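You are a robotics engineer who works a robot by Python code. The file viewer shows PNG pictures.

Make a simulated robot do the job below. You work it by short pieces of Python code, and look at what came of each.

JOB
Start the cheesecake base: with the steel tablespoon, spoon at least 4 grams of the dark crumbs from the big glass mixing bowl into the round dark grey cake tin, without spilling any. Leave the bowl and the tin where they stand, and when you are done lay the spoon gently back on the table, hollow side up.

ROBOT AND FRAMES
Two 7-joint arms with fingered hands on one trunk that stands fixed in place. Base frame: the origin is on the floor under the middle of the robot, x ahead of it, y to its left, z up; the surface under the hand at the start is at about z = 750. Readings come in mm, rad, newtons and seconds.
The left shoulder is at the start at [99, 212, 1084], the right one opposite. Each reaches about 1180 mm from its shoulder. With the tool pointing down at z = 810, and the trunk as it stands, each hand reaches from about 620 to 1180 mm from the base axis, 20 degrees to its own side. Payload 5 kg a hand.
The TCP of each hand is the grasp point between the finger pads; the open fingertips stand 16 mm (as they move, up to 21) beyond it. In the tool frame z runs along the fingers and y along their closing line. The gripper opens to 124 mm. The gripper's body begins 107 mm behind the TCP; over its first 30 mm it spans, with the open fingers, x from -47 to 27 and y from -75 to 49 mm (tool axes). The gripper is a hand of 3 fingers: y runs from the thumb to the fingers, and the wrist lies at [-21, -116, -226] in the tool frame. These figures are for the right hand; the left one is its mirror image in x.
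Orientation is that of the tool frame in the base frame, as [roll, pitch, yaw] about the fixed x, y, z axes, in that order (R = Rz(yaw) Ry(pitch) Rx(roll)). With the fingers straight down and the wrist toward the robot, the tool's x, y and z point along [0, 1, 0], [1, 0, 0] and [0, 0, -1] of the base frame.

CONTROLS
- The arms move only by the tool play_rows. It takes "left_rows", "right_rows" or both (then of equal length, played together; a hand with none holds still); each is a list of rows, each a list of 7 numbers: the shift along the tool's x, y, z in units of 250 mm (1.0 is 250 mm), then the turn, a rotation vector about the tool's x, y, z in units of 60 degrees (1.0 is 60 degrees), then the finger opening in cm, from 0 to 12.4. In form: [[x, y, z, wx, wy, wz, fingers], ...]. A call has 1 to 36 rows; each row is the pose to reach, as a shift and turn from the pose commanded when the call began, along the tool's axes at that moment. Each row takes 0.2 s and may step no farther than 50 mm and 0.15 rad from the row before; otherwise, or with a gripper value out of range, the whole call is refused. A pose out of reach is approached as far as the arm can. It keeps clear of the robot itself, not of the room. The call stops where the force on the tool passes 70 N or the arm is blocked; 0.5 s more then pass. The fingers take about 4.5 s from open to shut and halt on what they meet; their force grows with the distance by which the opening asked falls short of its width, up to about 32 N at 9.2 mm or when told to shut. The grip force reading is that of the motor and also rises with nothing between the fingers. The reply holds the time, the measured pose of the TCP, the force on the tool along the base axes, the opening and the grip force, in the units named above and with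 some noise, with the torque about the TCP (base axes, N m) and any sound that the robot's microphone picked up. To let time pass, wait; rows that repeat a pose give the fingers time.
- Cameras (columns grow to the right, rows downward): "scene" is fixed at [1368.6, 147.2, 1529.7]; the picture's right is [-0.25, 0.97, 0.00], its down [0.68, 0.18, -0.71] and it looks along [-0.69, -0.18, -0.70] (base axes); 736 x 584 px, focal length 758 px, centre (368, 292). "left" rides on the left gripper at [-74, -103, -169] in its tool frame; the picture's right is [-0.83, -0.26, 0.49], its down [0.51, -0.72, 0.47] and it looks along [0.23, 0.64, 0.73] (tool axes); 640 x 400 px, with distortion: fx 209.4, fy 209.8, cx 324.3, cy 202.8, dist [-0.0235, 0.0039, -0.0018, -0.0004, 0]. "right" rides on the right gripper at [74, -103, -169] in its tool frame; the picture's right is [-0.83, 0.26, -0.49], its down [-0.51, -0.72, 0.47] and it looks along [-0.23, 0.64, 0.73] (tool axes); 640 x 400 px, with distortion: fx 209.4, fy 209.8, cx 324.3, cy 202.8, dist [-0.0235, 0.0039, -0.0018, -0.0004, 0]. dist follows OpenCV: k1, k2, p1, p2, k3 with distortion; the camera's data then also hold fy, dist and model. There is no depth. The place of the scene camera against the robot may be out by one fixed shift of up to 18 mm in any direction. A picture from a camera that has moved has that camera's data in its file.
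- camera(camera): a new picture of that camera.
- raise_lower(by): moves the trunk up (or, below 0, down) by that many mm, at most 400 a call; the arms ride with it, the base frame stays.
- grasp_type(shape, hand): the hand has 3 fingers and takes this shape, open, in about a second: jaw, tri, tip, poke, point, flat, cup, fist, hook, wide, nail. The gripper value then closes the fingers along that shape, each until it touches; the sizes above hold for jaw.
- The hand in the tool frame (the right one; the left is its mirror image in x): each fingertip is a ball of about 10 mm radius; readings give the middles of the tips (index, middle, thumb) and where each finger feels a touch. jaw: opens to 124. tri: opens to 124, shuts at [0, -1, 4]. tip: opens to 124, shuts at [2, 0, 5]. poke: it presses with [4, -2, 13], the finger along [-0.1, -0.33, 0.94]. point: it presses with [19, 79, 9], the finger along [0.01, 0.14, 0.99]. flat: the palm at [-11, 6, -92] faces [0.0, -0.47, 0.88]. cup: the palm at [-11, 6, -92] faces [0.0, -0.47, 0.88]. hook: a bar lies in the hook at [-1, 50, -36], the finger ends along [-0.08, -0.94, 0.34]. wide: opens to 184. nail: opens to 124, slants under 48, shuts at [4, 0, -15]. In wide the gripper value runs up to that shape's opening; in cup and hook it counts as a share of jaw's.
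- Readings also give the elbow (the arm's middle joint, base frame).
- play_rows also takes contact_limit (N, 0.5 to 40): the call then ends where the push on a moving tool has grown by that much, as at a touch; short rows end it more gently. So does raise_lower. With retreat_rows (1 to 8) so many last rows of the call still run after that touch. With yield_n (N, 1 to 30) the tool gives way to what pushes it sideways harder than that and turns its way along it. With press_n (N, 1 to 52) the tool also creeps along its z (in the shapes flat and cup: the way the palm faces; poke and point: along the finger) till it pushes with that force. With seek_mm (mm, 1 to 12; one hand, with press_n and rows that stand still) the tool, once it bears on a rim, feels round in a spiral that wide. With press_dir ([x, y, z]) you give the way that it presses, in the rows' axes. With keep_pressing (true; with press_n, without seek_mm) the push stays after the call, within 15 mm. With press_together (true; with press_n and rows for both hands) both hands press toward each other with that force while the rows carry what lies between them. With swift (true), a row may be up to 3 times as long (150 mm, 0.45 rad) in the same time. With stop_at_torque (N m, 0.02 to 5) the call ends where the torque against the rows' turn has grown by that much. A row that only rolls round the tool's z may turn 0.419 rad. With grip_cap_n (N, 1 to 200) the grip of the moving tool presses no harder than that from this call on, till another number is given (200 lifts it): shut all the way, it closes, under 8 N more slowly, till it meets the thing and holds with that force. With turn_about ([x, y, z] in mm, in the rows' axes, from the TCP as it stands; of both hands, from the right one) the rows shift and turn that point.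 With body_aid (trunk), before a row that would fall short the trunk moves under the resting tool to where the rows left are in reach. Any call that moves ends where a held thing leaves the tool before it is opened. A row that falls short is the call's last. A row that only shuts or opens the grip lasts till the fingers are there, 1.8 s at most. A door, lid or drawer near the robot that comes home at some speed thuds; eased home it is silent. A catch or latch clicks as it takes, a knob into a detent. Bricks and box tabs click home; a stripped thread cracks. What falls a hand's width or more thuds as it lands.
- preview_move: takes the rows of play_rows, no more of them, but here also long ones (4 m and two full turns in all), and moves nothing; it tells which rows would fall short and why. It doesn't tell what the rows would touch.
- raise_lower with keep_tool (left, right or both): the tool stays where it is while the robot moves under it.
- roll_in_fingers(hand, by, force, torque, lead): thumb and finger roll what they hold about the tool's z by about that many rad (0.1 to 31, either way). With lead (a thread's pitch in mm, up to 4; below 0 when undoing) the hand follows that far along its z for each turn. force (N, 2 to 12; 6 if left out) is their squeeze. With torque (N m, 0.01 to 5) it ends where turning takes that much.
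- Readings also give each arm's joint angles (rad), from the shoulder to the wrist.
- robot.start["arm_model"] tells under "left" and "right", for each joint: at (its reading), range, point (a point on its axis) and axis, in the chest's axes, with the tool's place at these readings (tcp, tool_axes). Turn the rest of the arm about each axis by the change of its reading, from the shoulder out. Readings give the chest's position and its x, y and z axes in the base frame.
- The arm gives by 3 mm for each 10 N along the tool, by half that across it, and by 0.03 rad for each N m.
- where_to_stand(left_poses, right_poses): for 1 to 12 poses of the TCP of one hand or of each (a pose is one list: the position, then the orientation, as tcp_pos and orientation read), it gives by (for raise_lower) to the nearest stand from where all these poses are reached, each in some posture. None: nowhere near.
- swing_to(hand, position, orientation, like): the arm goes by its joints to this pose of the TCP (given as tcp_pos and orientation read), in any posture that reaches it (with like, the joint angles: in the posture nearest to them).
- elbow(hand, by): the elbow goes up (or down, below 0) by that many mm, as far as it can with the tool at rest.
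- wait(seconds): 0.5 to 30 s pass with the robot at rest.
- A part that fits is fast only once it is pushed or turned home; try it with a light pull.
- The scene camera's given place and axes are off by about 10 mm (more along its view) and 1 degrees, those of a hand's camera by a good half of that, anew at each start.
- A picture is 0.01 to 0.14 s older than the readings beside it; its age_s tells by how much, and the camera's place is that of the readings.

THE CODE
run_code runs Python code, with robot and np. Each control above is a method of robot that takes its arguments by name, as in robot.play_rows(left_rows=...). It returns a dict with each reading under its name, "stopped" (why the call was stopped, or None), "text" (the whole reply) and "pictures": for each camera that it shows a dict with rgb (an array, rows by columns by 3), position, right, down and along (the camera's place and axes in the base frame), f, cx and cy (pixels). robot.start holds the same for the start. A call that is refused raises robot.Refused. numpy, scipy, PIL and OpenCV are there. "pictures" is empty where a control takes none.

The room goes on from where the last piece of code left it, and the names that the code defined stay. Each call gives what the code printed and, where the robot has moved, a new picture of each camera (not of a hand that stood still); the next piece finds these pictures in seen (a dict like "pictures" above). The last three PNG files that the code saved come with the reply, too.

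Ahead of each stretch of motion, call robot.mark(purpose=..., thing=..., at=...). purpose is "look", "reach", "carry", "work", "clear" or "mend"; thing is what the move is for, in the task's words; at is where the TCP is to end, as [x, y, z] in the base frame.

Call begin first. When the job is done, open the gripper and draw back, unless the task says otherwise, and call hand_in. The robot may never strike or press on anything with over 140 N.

Request:
begin()

```text
The code runs in /workdir/runs/start0.
t: 0.0
left_tcp_pos: [694.7, 267.0, 1018.4]
left_orientation: [3.141, 0.0, 1.572]
left_contact_force: [0.4, 0.4, 0.3]
left_torque: [-0.01, 0.02, -0.02]
left_opening: 123.7
left_grasp_force: 0.1
left_shape: jaw
left_fingertips: [[-9.1, 71.3, 3.8], [16.6, 71.1, 5.0], [0.8, -72.1, 1.8]]
left_joint angles: [1.696, 0.88, -0.52, 2.124, 1.023, -1.883, 0.789]
left_elbow: [395.5, 567.6, 958.8]
right_tcp_pos: [625.8, -253.8, 963.3]
right_orientation: [3.14, 0.001, 1.571]
right_contact_force: [0.7, -0.2, 0.0]
right_torque: [-0.02, 0.01, 0.02]
right_opening: 123.7
right_grasp_force: 0.0
right_shape: jaw
right_fingertips: [[9.1, 70.6, 3.5], [-16.2, 71.9, 5.2], [0.5, -71.9, 2.1]]
right_joint angles: [1.587, 1.012, -0.555, 2.332, -2.087, 1.799, -2.201]
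right_elbow: [333.9, -608.7, 954.3]
trunk travel left (down, up): [-273.0, 290.0]
chest position: [83.6, -0.5, 1096.2]
chest axes: [[0.8064, -0.0002, -0.5913], [0.0002, 1.0, 0.0], [0.5913, -0.0001, 0.8064]]
at 0 s; pictures: scene, right, left
```

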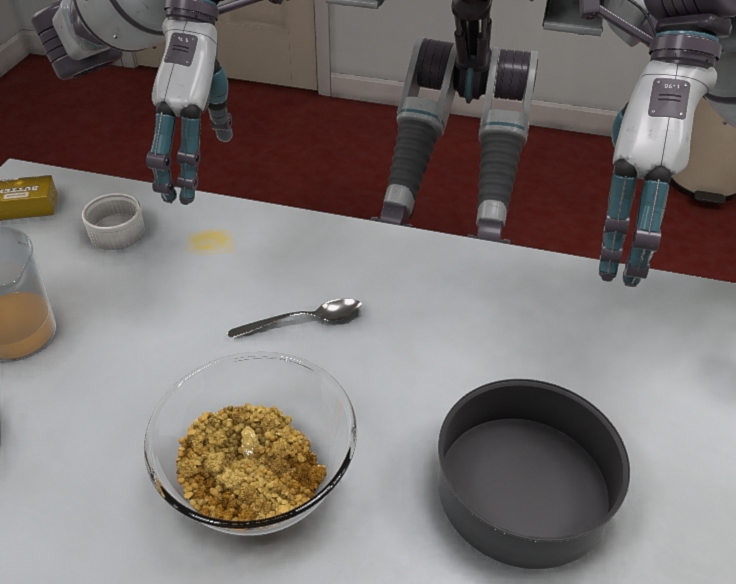

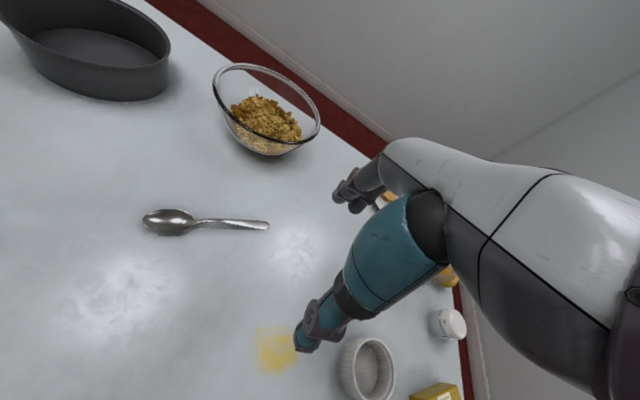

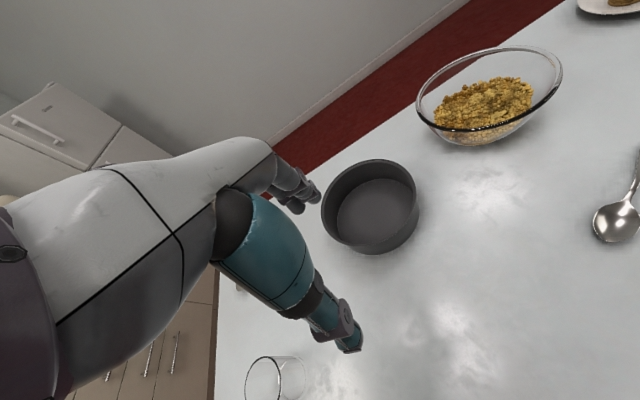

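```python
import numpy as np, cv2
from PIL import Image
S=robot.start
print(S.keys())
for k,p in S['pictures'].items():
    print(k,{a:(b if a!='rgb' else b.shape) for a,b in p.items()})
print(S['arm_model'])
P0=S['pictures']
def crop(p,x0,y0,x1,y1,s,name):
    im=Image.fromarray(np.asarray(p['rgb']).astype(np.uint8)).crop((x0,y0,x1,y1)).resize(((x1-x0)*s,(y1-y0)*s),Image.BICUBIC)
    im.save(name)
crop(P0['scene'],210,270,390,360,6,'a.png')
crop(P0['right'],120,180,300,260,6,'b.png')
crop(P0['scene'],130,330,380,560,4,'c.png')
```

```text
dict_keys(['stopped', 'text', 't', 'left_tcp_pos', 'left_orientation', 'left_contact_force', 'left_torque', 'left_opening', 'left_grasp_force', 'left_shape', 'left_fingertips', 'left_joint angles', 'left_elbow', 'right_tcp_pos', 'right_orientation', 'right_contact_force', 'right_torque', 'right_opening', 'right_grasp_force', 'right_shape', 'right_fingertips', 'right_joint angles', 'right_elbow', 'trunk travel left (down, up)', 'chest position', 'chest axes', 'pictures', 'arm_model'])
scene {'position': array([1368.6,  147.2, 1529.7]), 'right': array([-0.2508,  0.9681,  0.    ]), 'down': array([ 0.6824,  0.1768, -0.7093]), 'along': array([-0.6866, -0.1778, -0.7049]), 'f': 758.2, 'cx': 368.0, 'cy': 292.0, 'age_s': 0.021, 'rgb': (584, 736, 3)}
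right {'position': array([ 523.9, -181. , 1132.7]), 'right': array([ 0.2621, -0.83  ,  0.4923]), 'down': array([-0.722 , -0.5071, -0.4706]), 'along': array([ 0.6403, -0.2322, -0.7322]), 'f': 209.4, 'cx': 324.3, 'cy': 202.8, 'fy': 209.8, 'dist': array([-0.0235,  0.0039, -0.0018, -0.0004,  0.    ]), 'model': 'radial', 'age_s': 0.03, 'rgb': (400, 640, 3)}
left {'position': array([ 591.1,  191.8, 1188.8]), 'right': array([-0.2614, -0.8306, -0.4918]), 'down': array([-0.7233,  0.5058, -0.4701]), 'along': array([ 0.6391,  0.2328, -0.733 ]), 'f': 209.4, 'cx': 324.3, 'cy': 202.8, 'fy': 209.8, 'dist': array([-0.0235,  0.0039, -0.0018, -0.0004,  0.    ]), 'model': 'radial', 'age_s': 0.02, 'rgb': (400, 640, 3)}
{'left': {'at': [1.69559, 0.87895, -0.52098, 2.12459, 1.02311, -1.88338, 0.78871], 'range': [[-1.15192, 2.96706], [-0.40143, 2.56563], [-2.56563, 2.56563], [0.03491, 2.51327], [-2.86234, 2.86234], [-2.00713, 2.00713], [-3.00197, 3.00197]], 'point': [[20.0, 127.9, 0.0], [20.0, 211.7, 0.0], [110.8, 322.2, 11.4], [332.6, 568.7, 70.6], [342.8, 490.9, 193.5], [312.3, 288.1, 412.9], [365.0, 288.1, 397.0]], 'axis': [[0.0, -1.0, 0.0], [-0.1245, 0.0, 0.9922], [-0.633, -0.7701, -0.0794], [0.7247, -0.5533, -0.4107], [0.1013, 0.6751, -0.7307], [-0.2046, -0.7047, -0.6794], [-0.9576, 0.0002, 0.2882]], 'slides': [False, False, False, False, False, False, False], 'tcp': [539.1, 266.7, 299.5], 'tool_axes': [[0.0002, 1.0, 0.0001], [0.8064, -0.0002, 0.5913], [0.5913, 0.0, -0.8064]]}, 'right': {'at': [1.58668, 1.01299, -0.55432, 2.33106, -2.08741, 1.79909, -2.20173], 'range': [[-1.15192, 2.96706], [-0.40143, 2.56563], [-2.56563, 2.56563], [0.03491, 2.51327], [-2.86234, 2.86234], [-2.00713, 2.00713], [-3.00197, 3.00197]], 'point': [[20.0, -128.0, 0.0], [20.0, -211.7, 0.0], [96.0, -333.5, 1.2], [288.8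, -607.6, 34.8], [306.1, -511.6, 143.2], [290.8, -275.4, 328.0], [343.4, -275.4, 312.2]], 'axis': [[0.0, -1.0, 0.0], [0.0159, 0.0, -0.9999], [0.5293, -0.8484, 0.0084], [-0.7296, -0.4501, 0.5149], [-0.051, 0.7866, 0.6154], [-0.2326, 0.5899, -0.7732], [0.9576, -0.0001, -0.2882]], 'slides': [False, False, False, False, False, False, False], 'tcp': [517.5, -254.1, 214.6], 'tool_axes': [[0.0001, 1.0, 0.0001], [0.8064, -0.0001, 0.5913], [0.5913, 0.0, -0.8064]]}}
at 0 s; pictures: a.png, b.png, c.png
```

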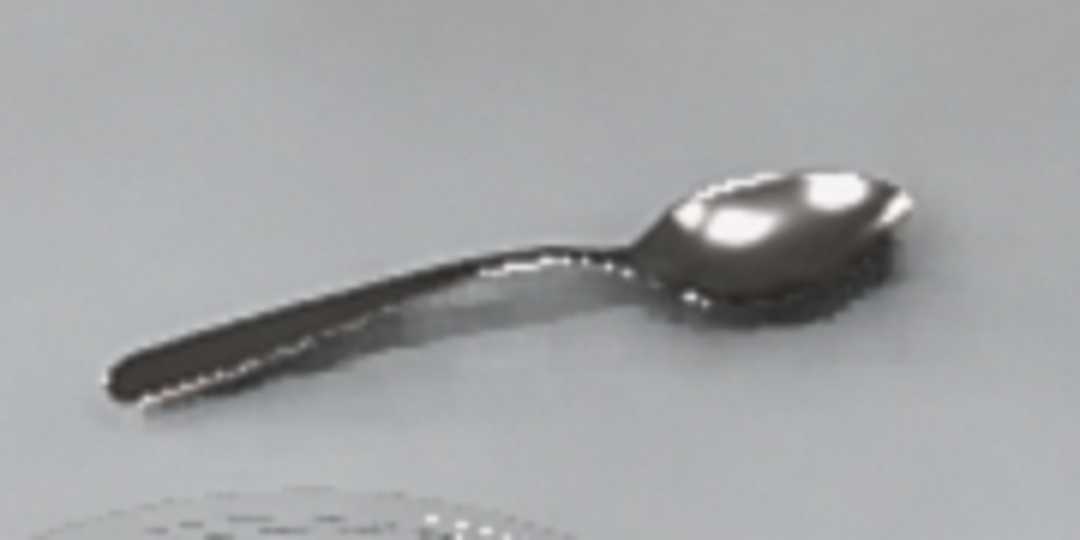

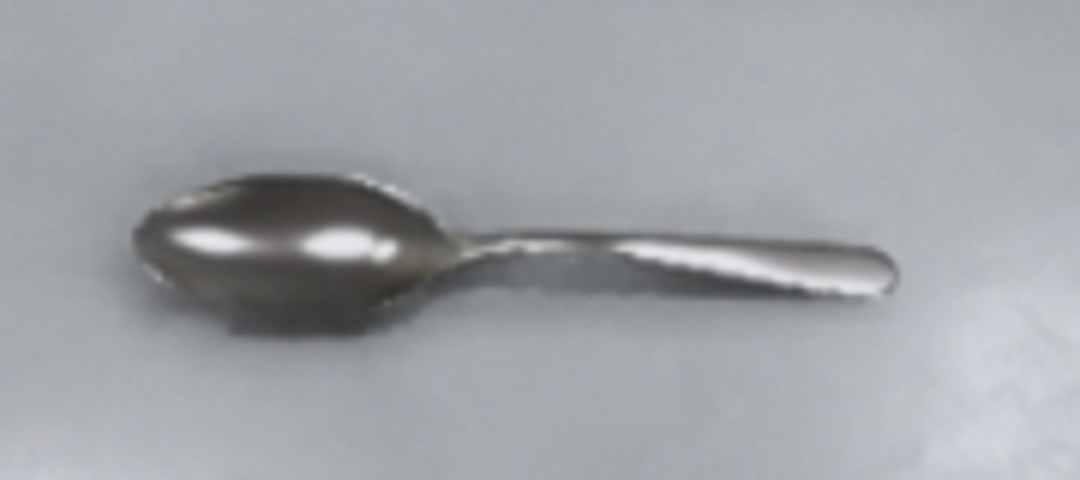

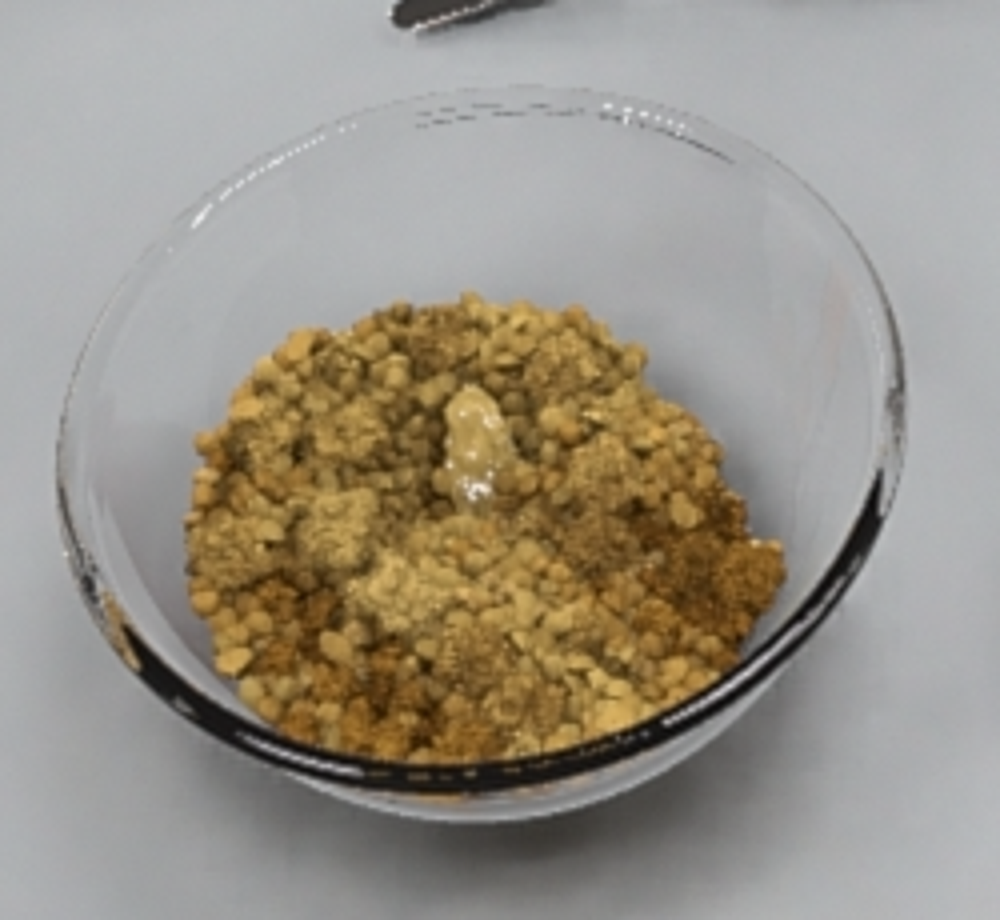

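```python
def avg(cam,n=4):
    ps=[robot.camera(camera=cam)['pictures'][cam] for i in range(n)]
    p=dict(ps[-1]); p['rgb']=np.mean([np.asarray(q['rgb']).astype(float) for q in ps],0).round().astype(np.uint8)
    for k in ['position','right','down','along']:
        p[k]=np.mean([q[k] for q in ps],0)
    return p
A={c:avg(c) for c in ['scene','right','left']}
for c in A:
    h,w=A[c]['rgb'].shape[:2]
    crop(A[c],0,0,w,h,2,c+'.png')
    print(A[c]['position'],A[c]['along'])
```

```text
[1368.6  147.2 1529.7] [-0.6866 -0.1778 -0.7049]
[ 523.9 -181.  1132.7] [ 0.6403 -0.2322 -0.7322]
[ 591.1  191.8 1188.8] [ 0.6391  0.2328 -0.733 ]
at 0 s; pictures: scene.png, right.png, left.png
```

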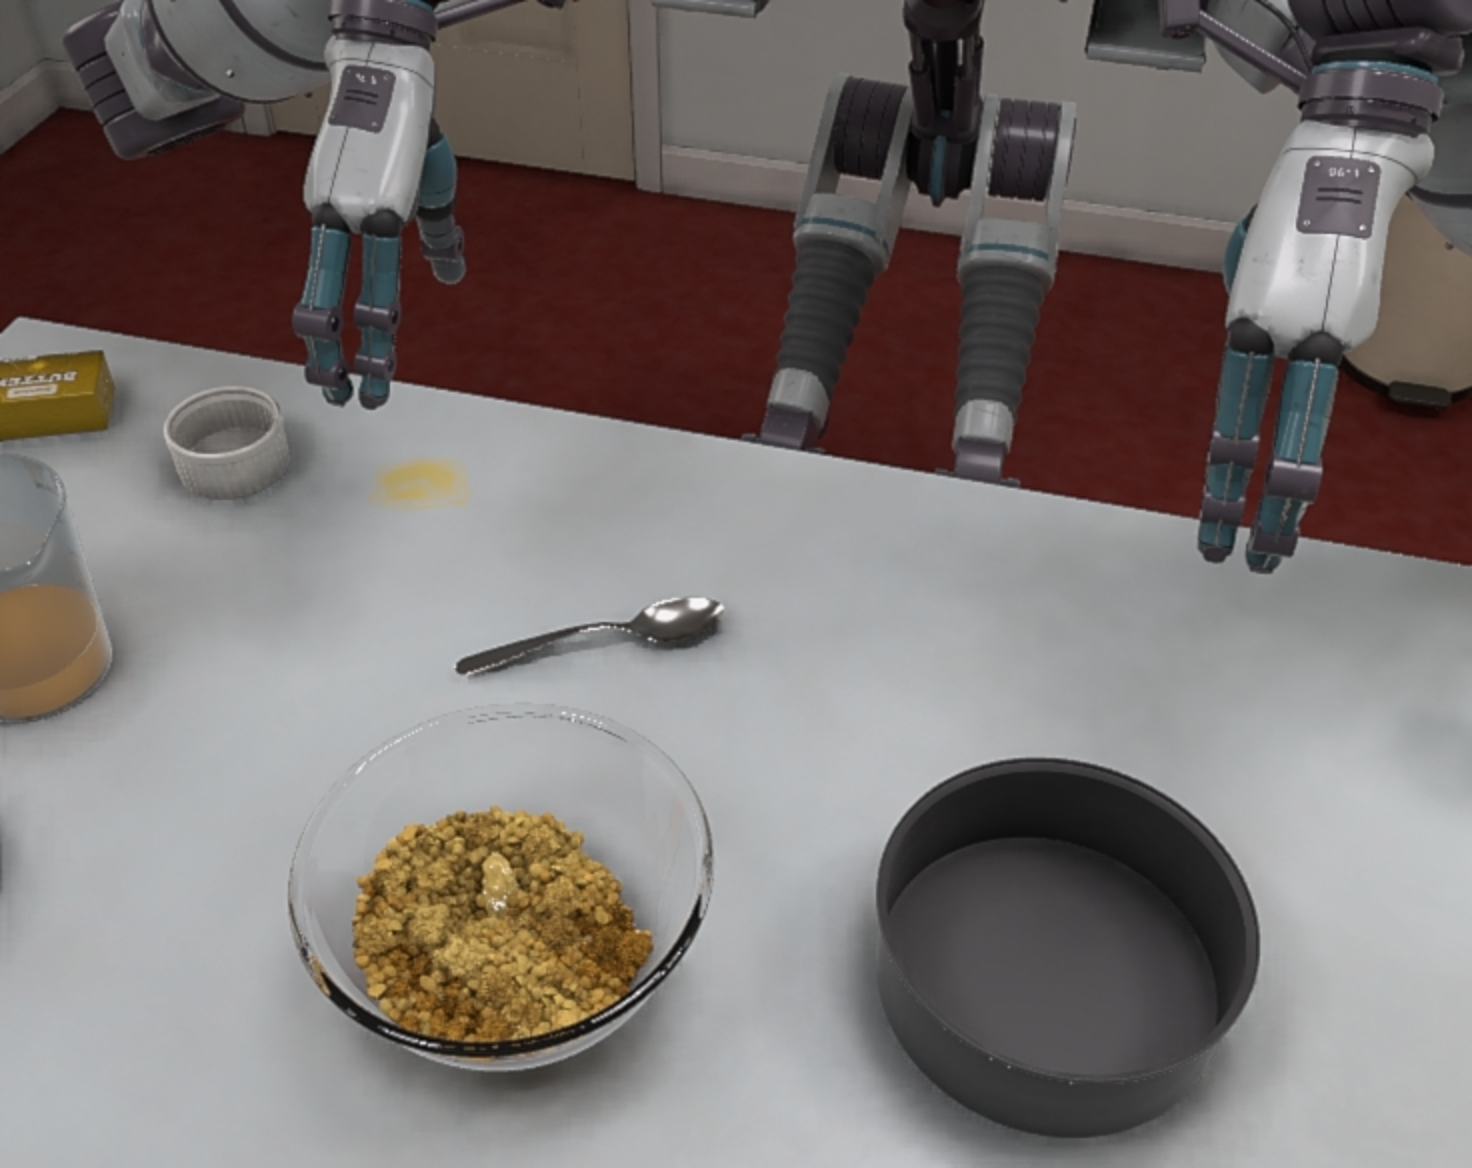

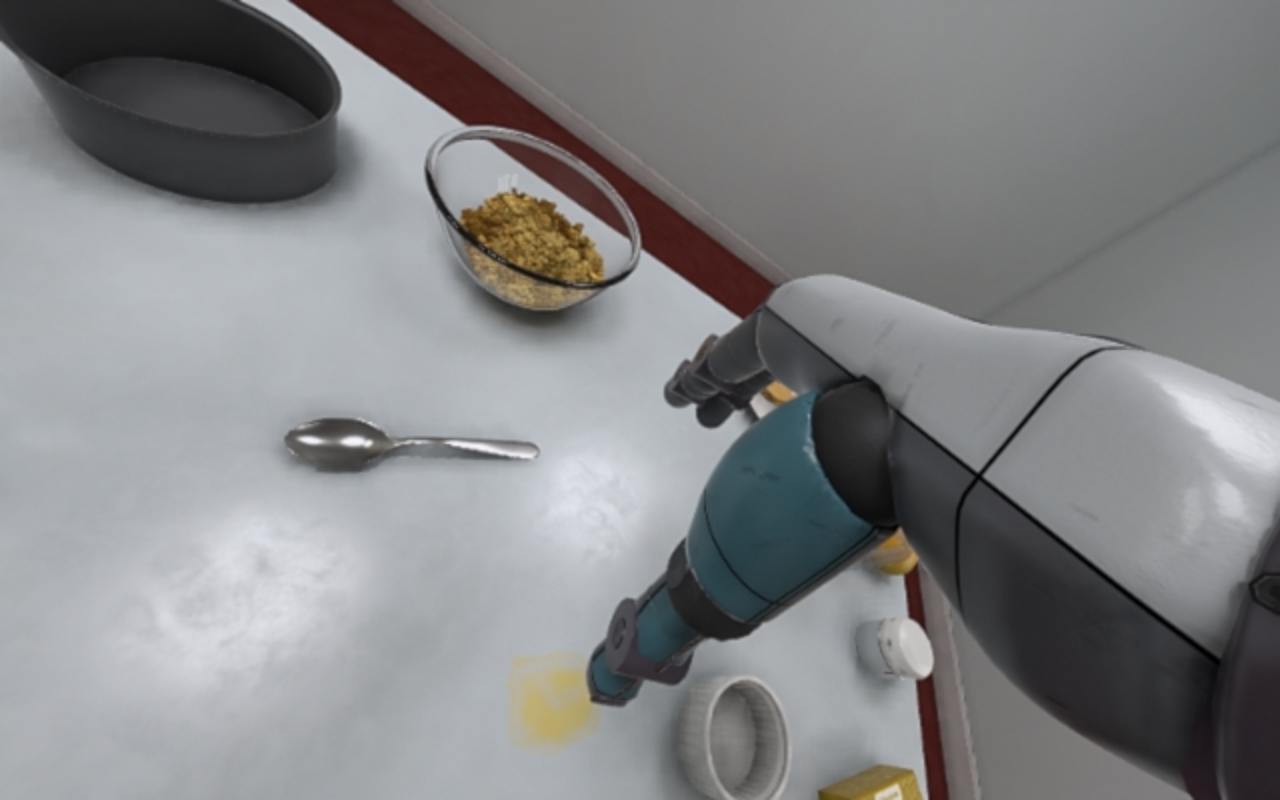

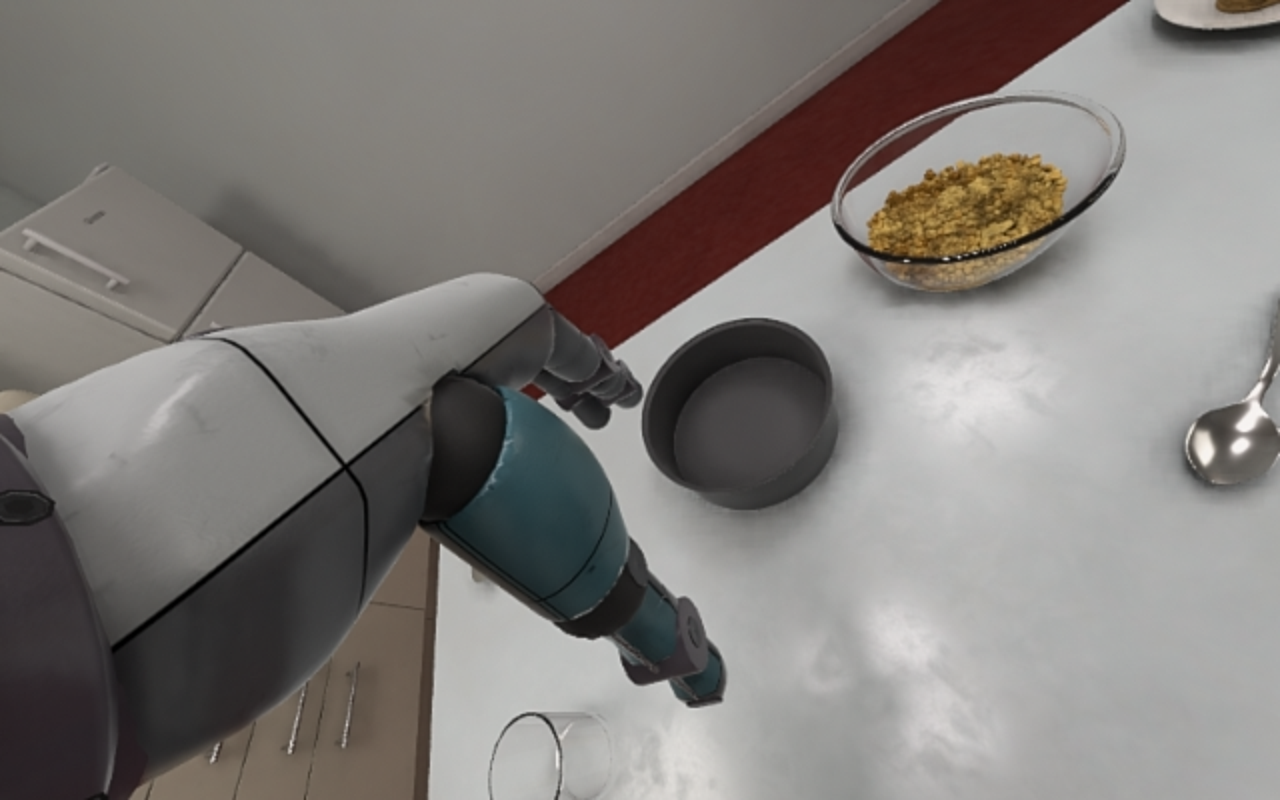

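```python
from scipy.spatial.transform import Rotation as Rot
from scipy.optimize import least_squares
np.set_printoptions(precision=3,suppress=True,linewidth=150)
def Rc(p):
    M=np.array([p['right'],p['down'],p['along']],float).T
    u,s,vt=np.linalg.svd(M); return u@vt
def ray(p,uv):
    uv=np.atleast_2d(np.array(uv,float))
    K=np.array([[p['f'],0,p['cx']],[0,p.get('fy',p['f']),p['cy']],[0,0,1]])
    d=np.array(p.get('dist',np.zeros(5)),float)
    n=cv2.undistortPointsIter(uv.reshape(-1,1,2),K,d,None,None,(3,100,1e-9)).reshape(-1,2)
    v=np.c_[n,np.ones(len(n))]@Rc(p).T
    return v/np.linalg.norm(v,axis=1)[:,None]
def proj(p,X):
    X=np.atleast_2d(np.array(X,float))
    c=(X-p['position'])@Rc(p)
    K=np.array([[p['f'],0,p['cx']],[0,p.get('fy',p['f']),p['cy']],[0,0,1]])
    d=np.array(p.get('dist',np.zeros(5)),float)
    return cv2.projectPoints(c.reshape(-1,1,3),np.zeros(3),np.zeros(3),K,d)[0].reshape(-1,2)
def onz(p,uv,z):
    r=ray(p,uv); t=(z-p['position'][2])/r[:,2]
    return p['position']+r*t[:,None]
def tri(obs):
    M=np.zeros((3,3));b=np.zeros(3);L=[]
    for p,uv in obs:
        r=ray(p,uv)[0];Q=np.eye(3)-np.outer(r,r);M+=Q;b+=Q@p['position'];L.append((Q,p['position']))
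    X=np.linalg.solve(M,b)
    return X,[np.linalg.norm(Q@(X-o)) for Q,o in L]
sc,rc,lc=A['scene'],A['right'],A['left']
s_end=(210+108/6-.5,270+385/6-.5); s_tip=(210+912/6-.5,270+198/6-.5); s_neck=(210+632/6-.5,270+260/6-.5)
r_end=(120+900/6-.5,180+272/6-.5); r_tip=(120+133/6-.5,180+238/6-.5); r_neck=(120+460/6-.5,180+250/6-.5)
print('end',tri([(sc,s_end),(rc,r_end)]),onz(sc,s_end,752),onz(rc,r_end,752))
print('tip',tri([(sc,s_tip),(rc,r_tip)]),onz(sc,s_tip,762),onz(rc,r_tip,762))
print('neck',tri([(sc,s_neck),(rc,r_neck)]),tri([(lc,(1254/2,398/2)),(rc,r_neck)]))
# fingertips
def pose(r,h):
    return np.array(r[h+'_tcp_pos'],float),Rot.from_euler('xyz',r[h+'_orientation']).as_matrix()
for h in ['right','left']:
    p,R=pose(S,h)
    T=p+np.array(S[h+'_fingertips'])@R.T
    print(h,T,proj(sc,T)*2,proj(A[h],T)*2)
crop(rc,200,50,330,170,8,'a.png')
crop(lc,405,35,575,160,7,'b.png')
crop(lc,310,150,430,265,8,'c.png')
```

```text
end (array([ 734.846, -213.687,  747.894]), [np.float64(4.167310035780251), np.float64(4.167310035780092)]) [[ 738.569 -216.1    752.   ]] [[ 730.987 -209.407  752.   ]]
tip (array([635.402, -44.813, 758.503]), [np.float64(7.571364036195335), np.float64(7.571364036195369)]) [[643.565 -50.103 762.   ]] [[631.419 -38.984 762.   ]]
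neck (array([ 671.134, -104.6  ,  755.728]), [np.float64(6.149294102873276), np.float64(6.149294102873208)]) (array([ 664.968, -101.494,  767.306]), [np.float64(0.566923506176545), np.float64(0.5669235061766105)])
right [[ 696.404 -244.689  959.903]
 [ 697.711 -269.99   958.231]
 [ 553.903 -253.317  961.085]] [[393.319 382.704]
 [354.927 379.859]
 [466.315 255.501]] [[670.219 387.369]
 [702.619 408.393]
 [605.952 651.424]]
left [[ 766.013  257.986 1014.642]
 [ 765.783  283.686 1013.442]
 [ 622.6    267.713 1016.557]] [[1253.411  531.336]
 [1306.039  541.626]
 [1276.234  363.797]] [[623.863 387.197]
 [591.383 409.685]
 [682.426 649.871]]
at 0 s; pictures: a.png, b.png, c.png
```

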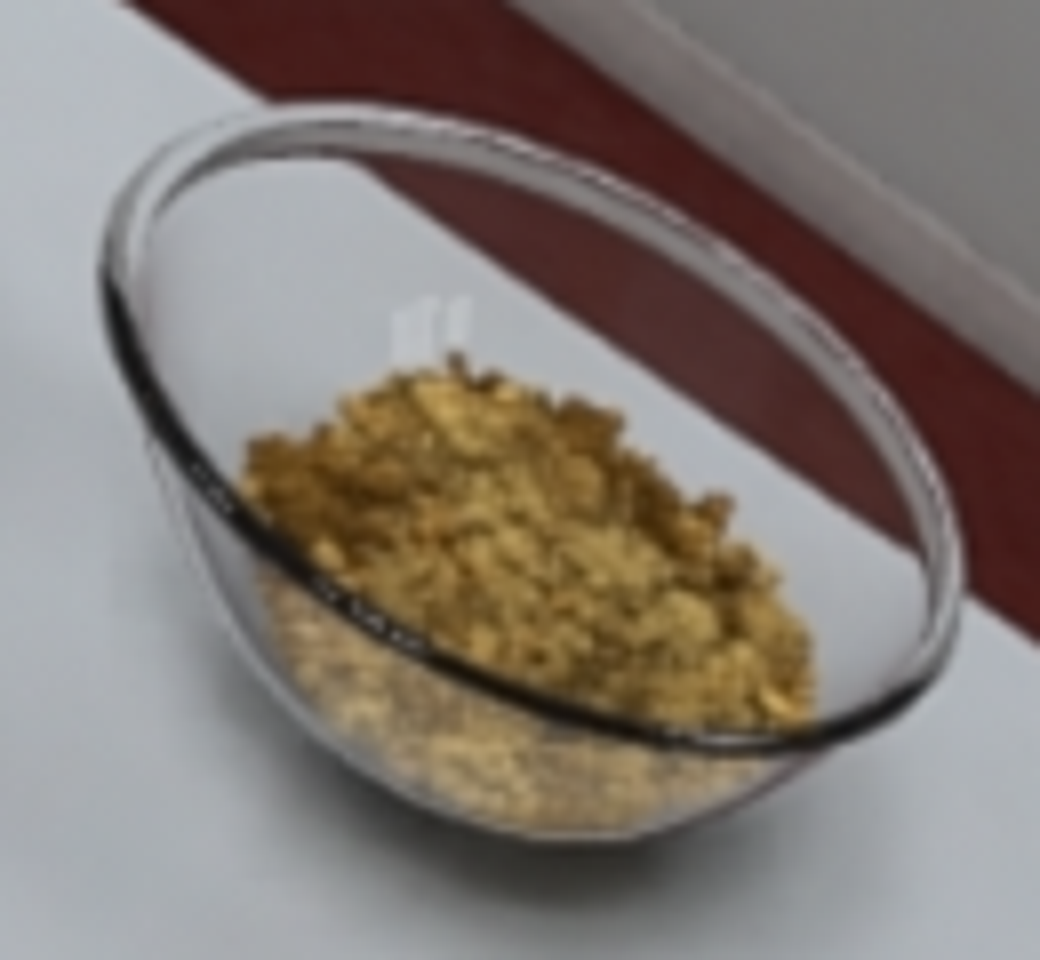

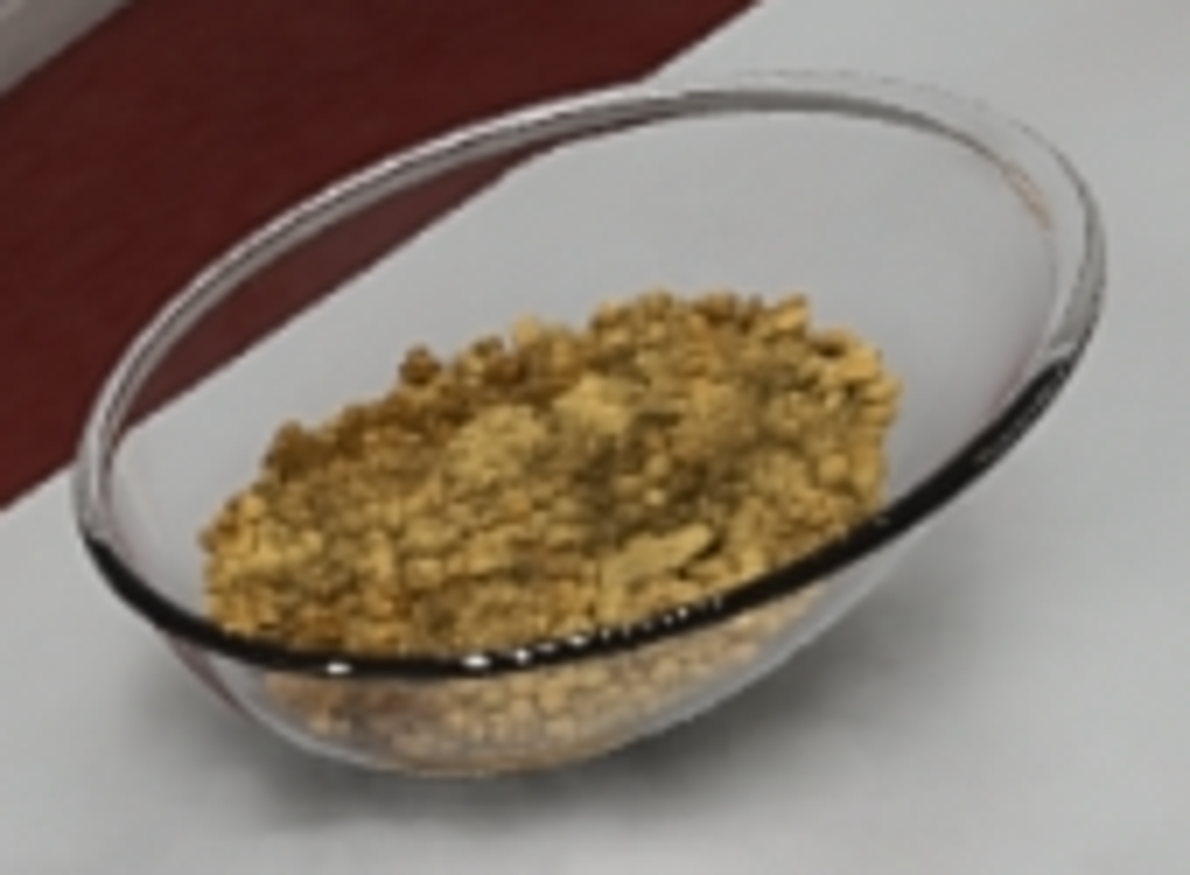

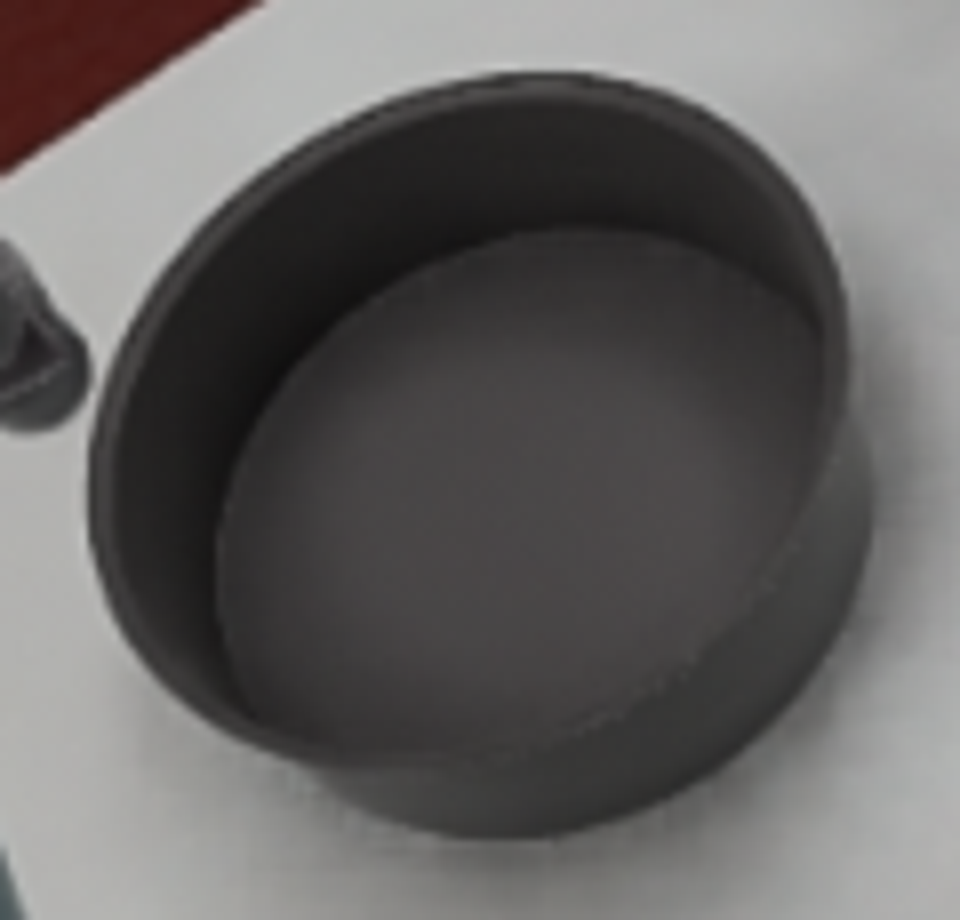

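```python
def crops(lst,name):
    ims=[Image.fromarray(np.asarray(p['rgb']).astype(np.uint8)).crop((x0,y0,x1,y1)).resize(((x1-x0)*s,(y1-y0)*s),Image.BICUBIC) for p,x0,y0,x1,y1,s in lst]
    W=sum(i.width for i in ims);H=max(i.height for i in ims)
    o=Image.new('RGB',(W,H));x=0
    for i in ims:o.paste(i,(x,0));x+=i.width
    o.save(name)
crops([(sc,140,100,250,210,6),(sc,585,220,665,300,6)],'a.png')
crop(sc,430,370,640,580,5,'b.png')
crop(rc,0,0,190,120,6,'c.png')
```

```text
at 0 s; pictures: a.png, b.png, c.png
```

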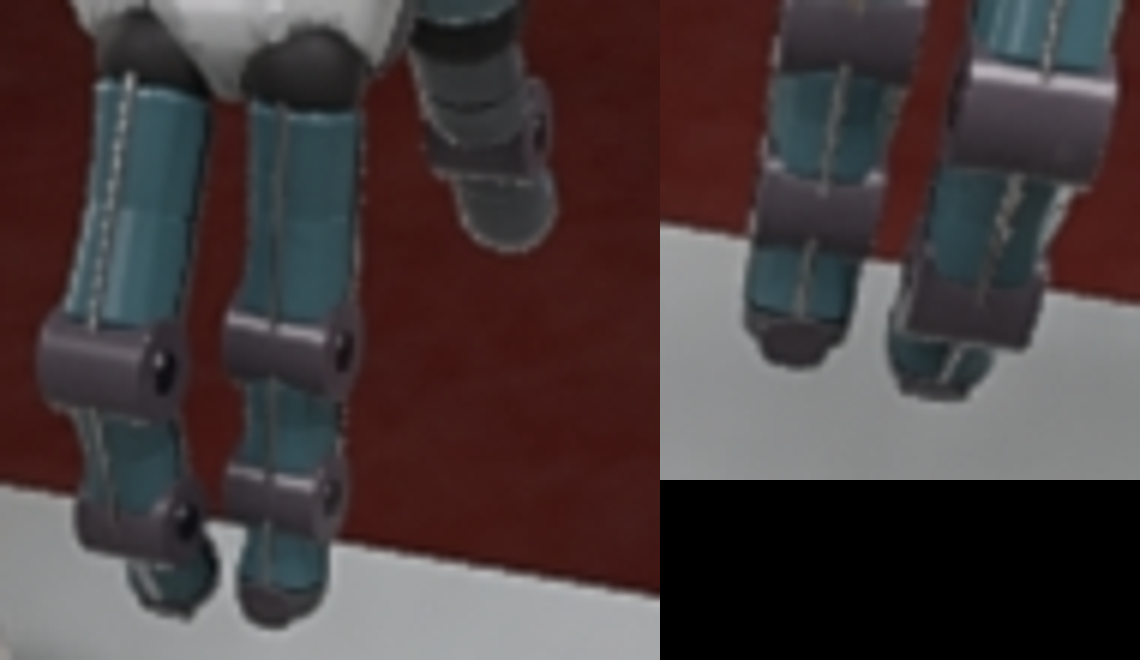

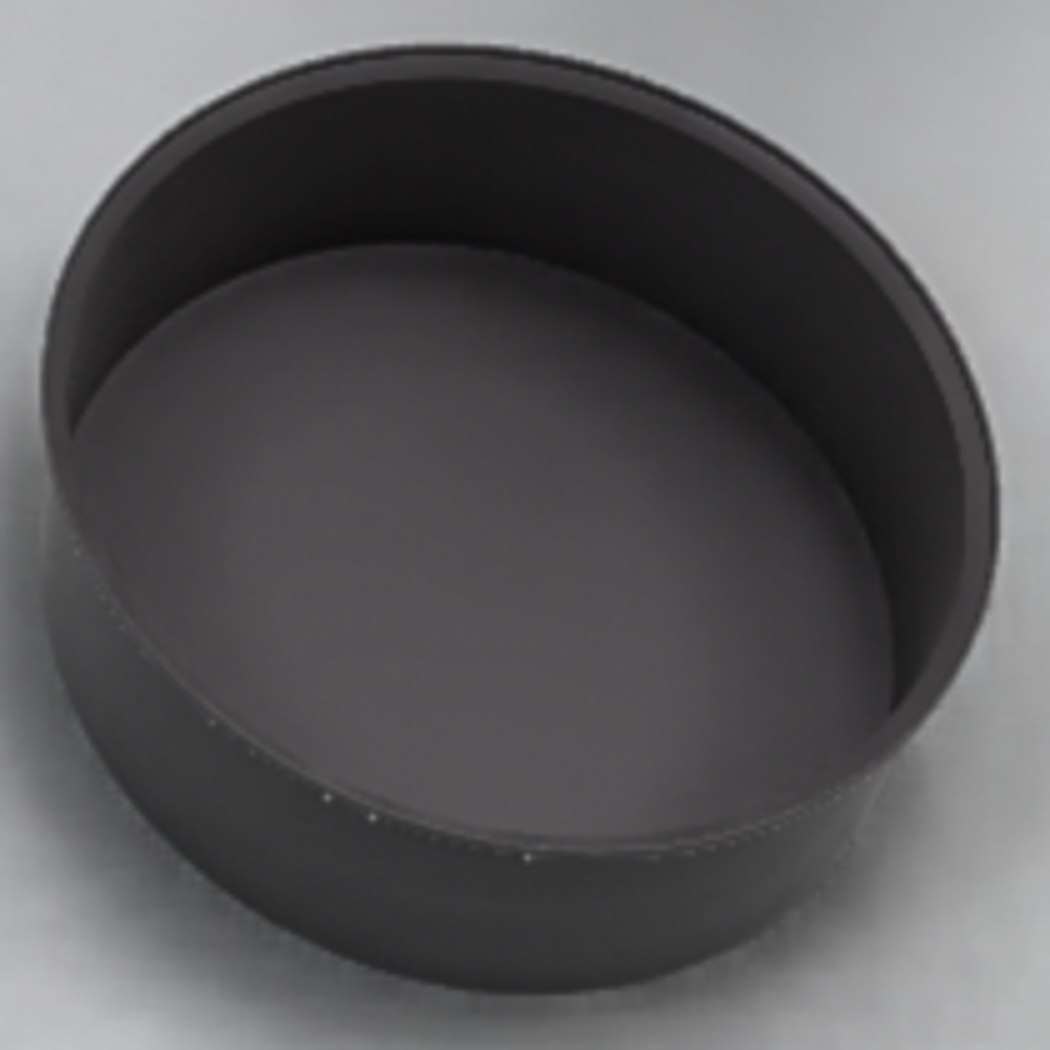

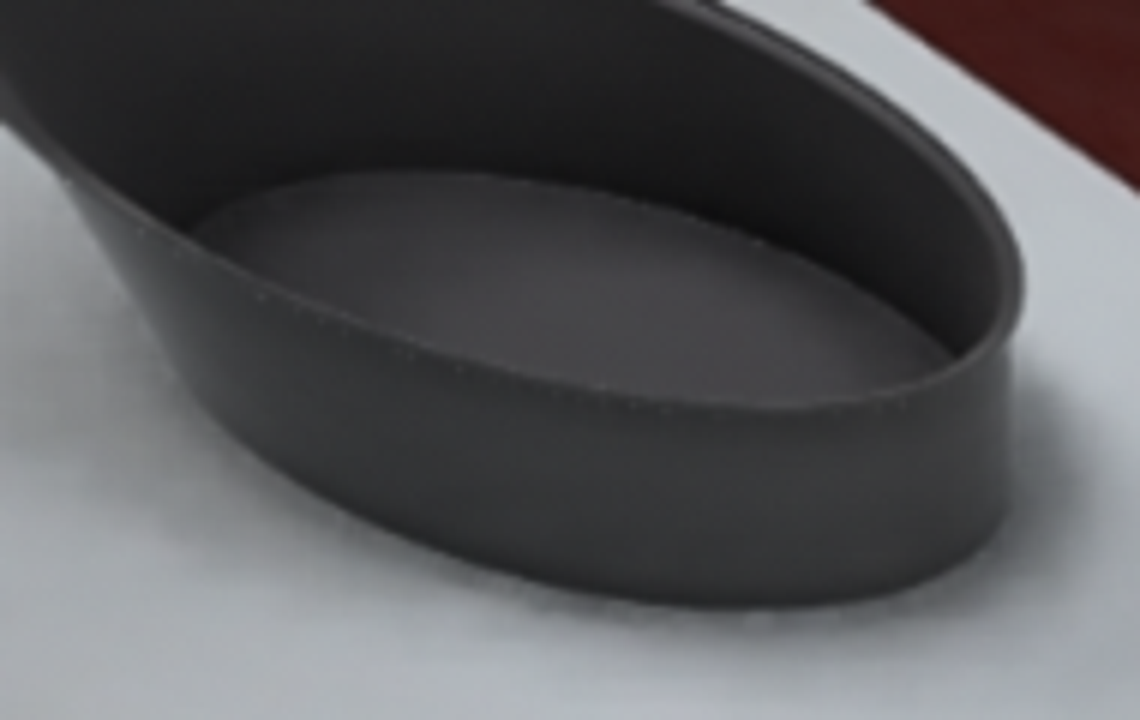

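```python
def px(pts,x0,y0,s): return np.array(pts,float).reshape(-1,2)/s+[x0-.5,y0-.5]
circ={
'bowl':{'scene':px([(57,480),(100,332),(200,202),(350,116),(520,85),(700,125),(830,232),(906,410),(870,562),(760,690),(600,770),(450,793),(280,765),(130,672),(70,560)],130,330,4),
        'right':px([(100,270),(150,160),(330,101),(550,143),(750,253),(900,420),(964,590),(920,700),(740,757),(550,722),(350,630),(200,510),(120,370)],200,50,8),
        'left':px([(73,500),(130,345),(280,212),(500,112),(800,70),(1000,112),(1106,265),(1060,400),(900,532),(700,630),(450,678),(220,660),(110,590)],405,35,7)},
'tinrim':{'scene':px([(41,390),(90,215),(230,90),(440,43),(680,93),(880,240),(1000,500),(960,680),(800,820),(600,855),(370,815),(210,715),(78,550)],430,370,5),
        'right':px([(720,0),(880,92),(990,200),(1025,290),(900,402),(660,408),(460,368),(260,292),(140,230),(30,145)],0,0,6),
        'left':px([(87,490),(130,330),(300,150),(550,70),(750,140),(850,340),(790,555),(680,678),(500,762),(240,745),(125,640)],310,150,8)},
'tinbot':{'scene':px([(75,715),(160,840),(320,945),(530,995),(700,965),(790,908)],430,370,5),
        'right':px([(210,415),(330,505),(520,578),(750,608),(920,580),(995,528)],0,0,6),
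        'left':px([(370,808),(510,840),(680,795),(810,675),(872,540)],310,150,8)},
'tinin':{'scene':px([(90,405),(200,300),(410,242),(620,290),(800,440),(890,650)],430,370,5),
        'right':px([(210,220),(400,170),(600,190),(800,260),(940,345)],0,0,6),
        'left':px([(240,700),(216,570),(290,380),(450,255),(600,226),(780,290)],310,150,8)},
}
pts={'end':{'scene':s_end,'right':r_end},'tip':{'scene':s_tip,'right':r_tip},'neck':{'scene':s_neck,'right':r_neck,'left':(1254/2-.5,398/2-.5)},
     'stain':{'scene':(420/2-.5,482/2-.5),'right':(553/2-.5,700/2-.5)}}
pR,RR=pose(S,'right');pL,RL=pose(S,'left')
TR=pR+np.array(S['right_fingertips'])@RR.T;TL=pL+np.array(S['left_fingertips'])@RL.T
known=[('scene',TR[0],px([(281,578)],140,100,6)[0],1),('scene',TR[1],px([(172,568)],140,100,6)[0],1),('scene',TR[2],px([(510,207)],140,100,6)[0],1),
('scene',TL[0],px([(798-660,308)],585,220,6)[0],1),('scene',TL[1],px([(940-660,345)],585,220,6)[0],1)]
def adj(p,d):
    q=dict(p);R=Rot.from_rotvec(d[3:6]).as_matrix()@Rc(p)
    q['position']=p['position']+d[:3];q['right'],q['down'],q['along']=R.T;return q
def unpack(x):
    C={c:adj(A[c],x[6*i:6*i+6]) for i,c in enumerate(['scene','right','left'])}
    y=x[18:]
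    cs={'bowl':y[0:4],'tinrim':y[4:8],'tinbot':np.r_[y[4:6],y[8],y[9]],'tinin':np.r_[y[4:6],y[10],y[11]]}
    ps={k:y[12+3*i:15+3*i] for i,k in enumerate(pts)}
    return C,cs,ps
def res(x):
    C,cs,ps=unpack(x);r=[]
    r+=list(x[0:3]/10)+list(x[3:6]/.012)+list(x[6:9]/4)+list(x[9:12]/.007)+list(x[12:15]/4)+list(x[15:18]/.007)
    for k in circ:
        c=cs[k]
        for cam,uv in circ[k].items():
            X=onz(C[cam],uv,c[2]);d=X[:,:2]-c[:2];n=np.linalg.norm(d,axis=1)
            r+=list((n-c[3])/(1.2 if cam=='scene' else 2))
    for k in pts:
        for cam,uv in pts[k].items(): r+=list((proj(C[cam],ps[k])[0]-uv)/(2 if k=='stain' else .7))
    for cam,X,uv,s in known: r+=list((proj(C[cam],X)[0]-uv)/s)
    zt=cs['tinbot'][2]
    r+=[(zt-750)/2,(ps['stain'][2]-zt)/.5,(ps['end'][2]-zt-2)/1]
    return np.array(r)
x0=np.r_[np.zeros(18),930,-100,850,110,900,200,820,100,750,95,753,93,735,-210,752,635,-42,760,668,-102,765,600,-280,750]
so=least_squares(res,x0,x_scale=np.r_[[1,1,1,.001,.001,.001]*3,np.ones(24)])
C,cs,ps=unpack(so.x);print(so.x[:18].reshape(3,6),cs,ps,so.cost,len(so.fun));print(so.fun)
```

```text
[[ 8.35  16.749  6.346  0.004  0.012  0.004]
 [ 5.009  1.412 -2.23   0.004  0.017  0.002]
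 [ 2.494  1.424 -5.004  0.006 -0.    -0.011]] {'bowl': array([935.423, -79.255, 846.128, 115.477]), 'tinrim': array([864.647, 223.353, 819.919, 105.681]), 'tinbot': array([864.647, 223.353, 749.043, 100.227]), 'tinin': array([864.647, 223.353, 747.852,  99.203])} {'end': array([ 727.623, -205.192,  750.749]), 'tip': array([629.201, -36.801, 761.013]), 'neck': array([664.958, -97.472, 760.47 ]), 'stain': array([ 544.845, -308.526,  749.028])} 45.30546513659177 158
[ 0.835  1.675  0.635  0.34   0.975  0.295  1.252  0.353 -0.557  0.539  2.388  0.341  0.624  0.356 -1.251  0.818 -0.066 -1.529 -0.179 -1.385  0.518
  1.372  1.51  -0.984 -4.027 -0.709  0.686  0.9    0.048 -0.528 -0.805  0.188 -0.435 -0.418 -0.591  0.171  1.611  1.852 -1.277 -0.293  0.15   0.081
 -0.114  0.684  1.312 -0.239 -0.061  0.008  0.638  0.355 -0.773 -0.55  -0.063  0.984  0.334  0.849  0.306  1.038  0.391 -0.678 -0.296  0.514  0.729
  0.633 -0.782  0.021  0.691  0.754 -0.554  0.279 -0.495 -0.356  0.119 -0.074 -0.629  0.111  0.904  0.515  0.322 -0.39  -0.38  -1.103  0.089 -0.021
 -0.613  0.309 -0.24  -0.144  0.1    0.357 -0.212  0.11   0.1    0.111  0.69  -0.314  0.221  0.503  0.023 -0.411  0.075 -0.072 -0.314 -0.34  -0.358
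 -0.723  0.052  0.276 -0.362  0.12  -0.406 -0.451  0.972  0.872 -1.473 -0.705 -0.435  0.188  0.169 -1.052 -0.12   1.321  0.421 -0.213  0.583  0.7
  0.424 -0.253 -0.314 -0.267 -0.37  -0.092  0.029 -0.075 -0.02  -1.406 -1.105  0.327 -0.738 -0.617  1.528  0.665 -0.088  0.682 -0.032  0.5    0.15
 -0.201  0.282 -0.218 -0.154 -0.969  0.803  1.073 -0.14  -0.478 -0.03  -0.295]
at 0 s; pictures: none, as the robot has not moved
```

```python
crop(sc,222,290,372,345,10,'a.png')
crop(rc,135,200,280,245,10,'b.png')
crop(lc,580,130,640,255,8,'c.png')
```

```text
at 0 s; pictures: a.png, b.png, c.png
```

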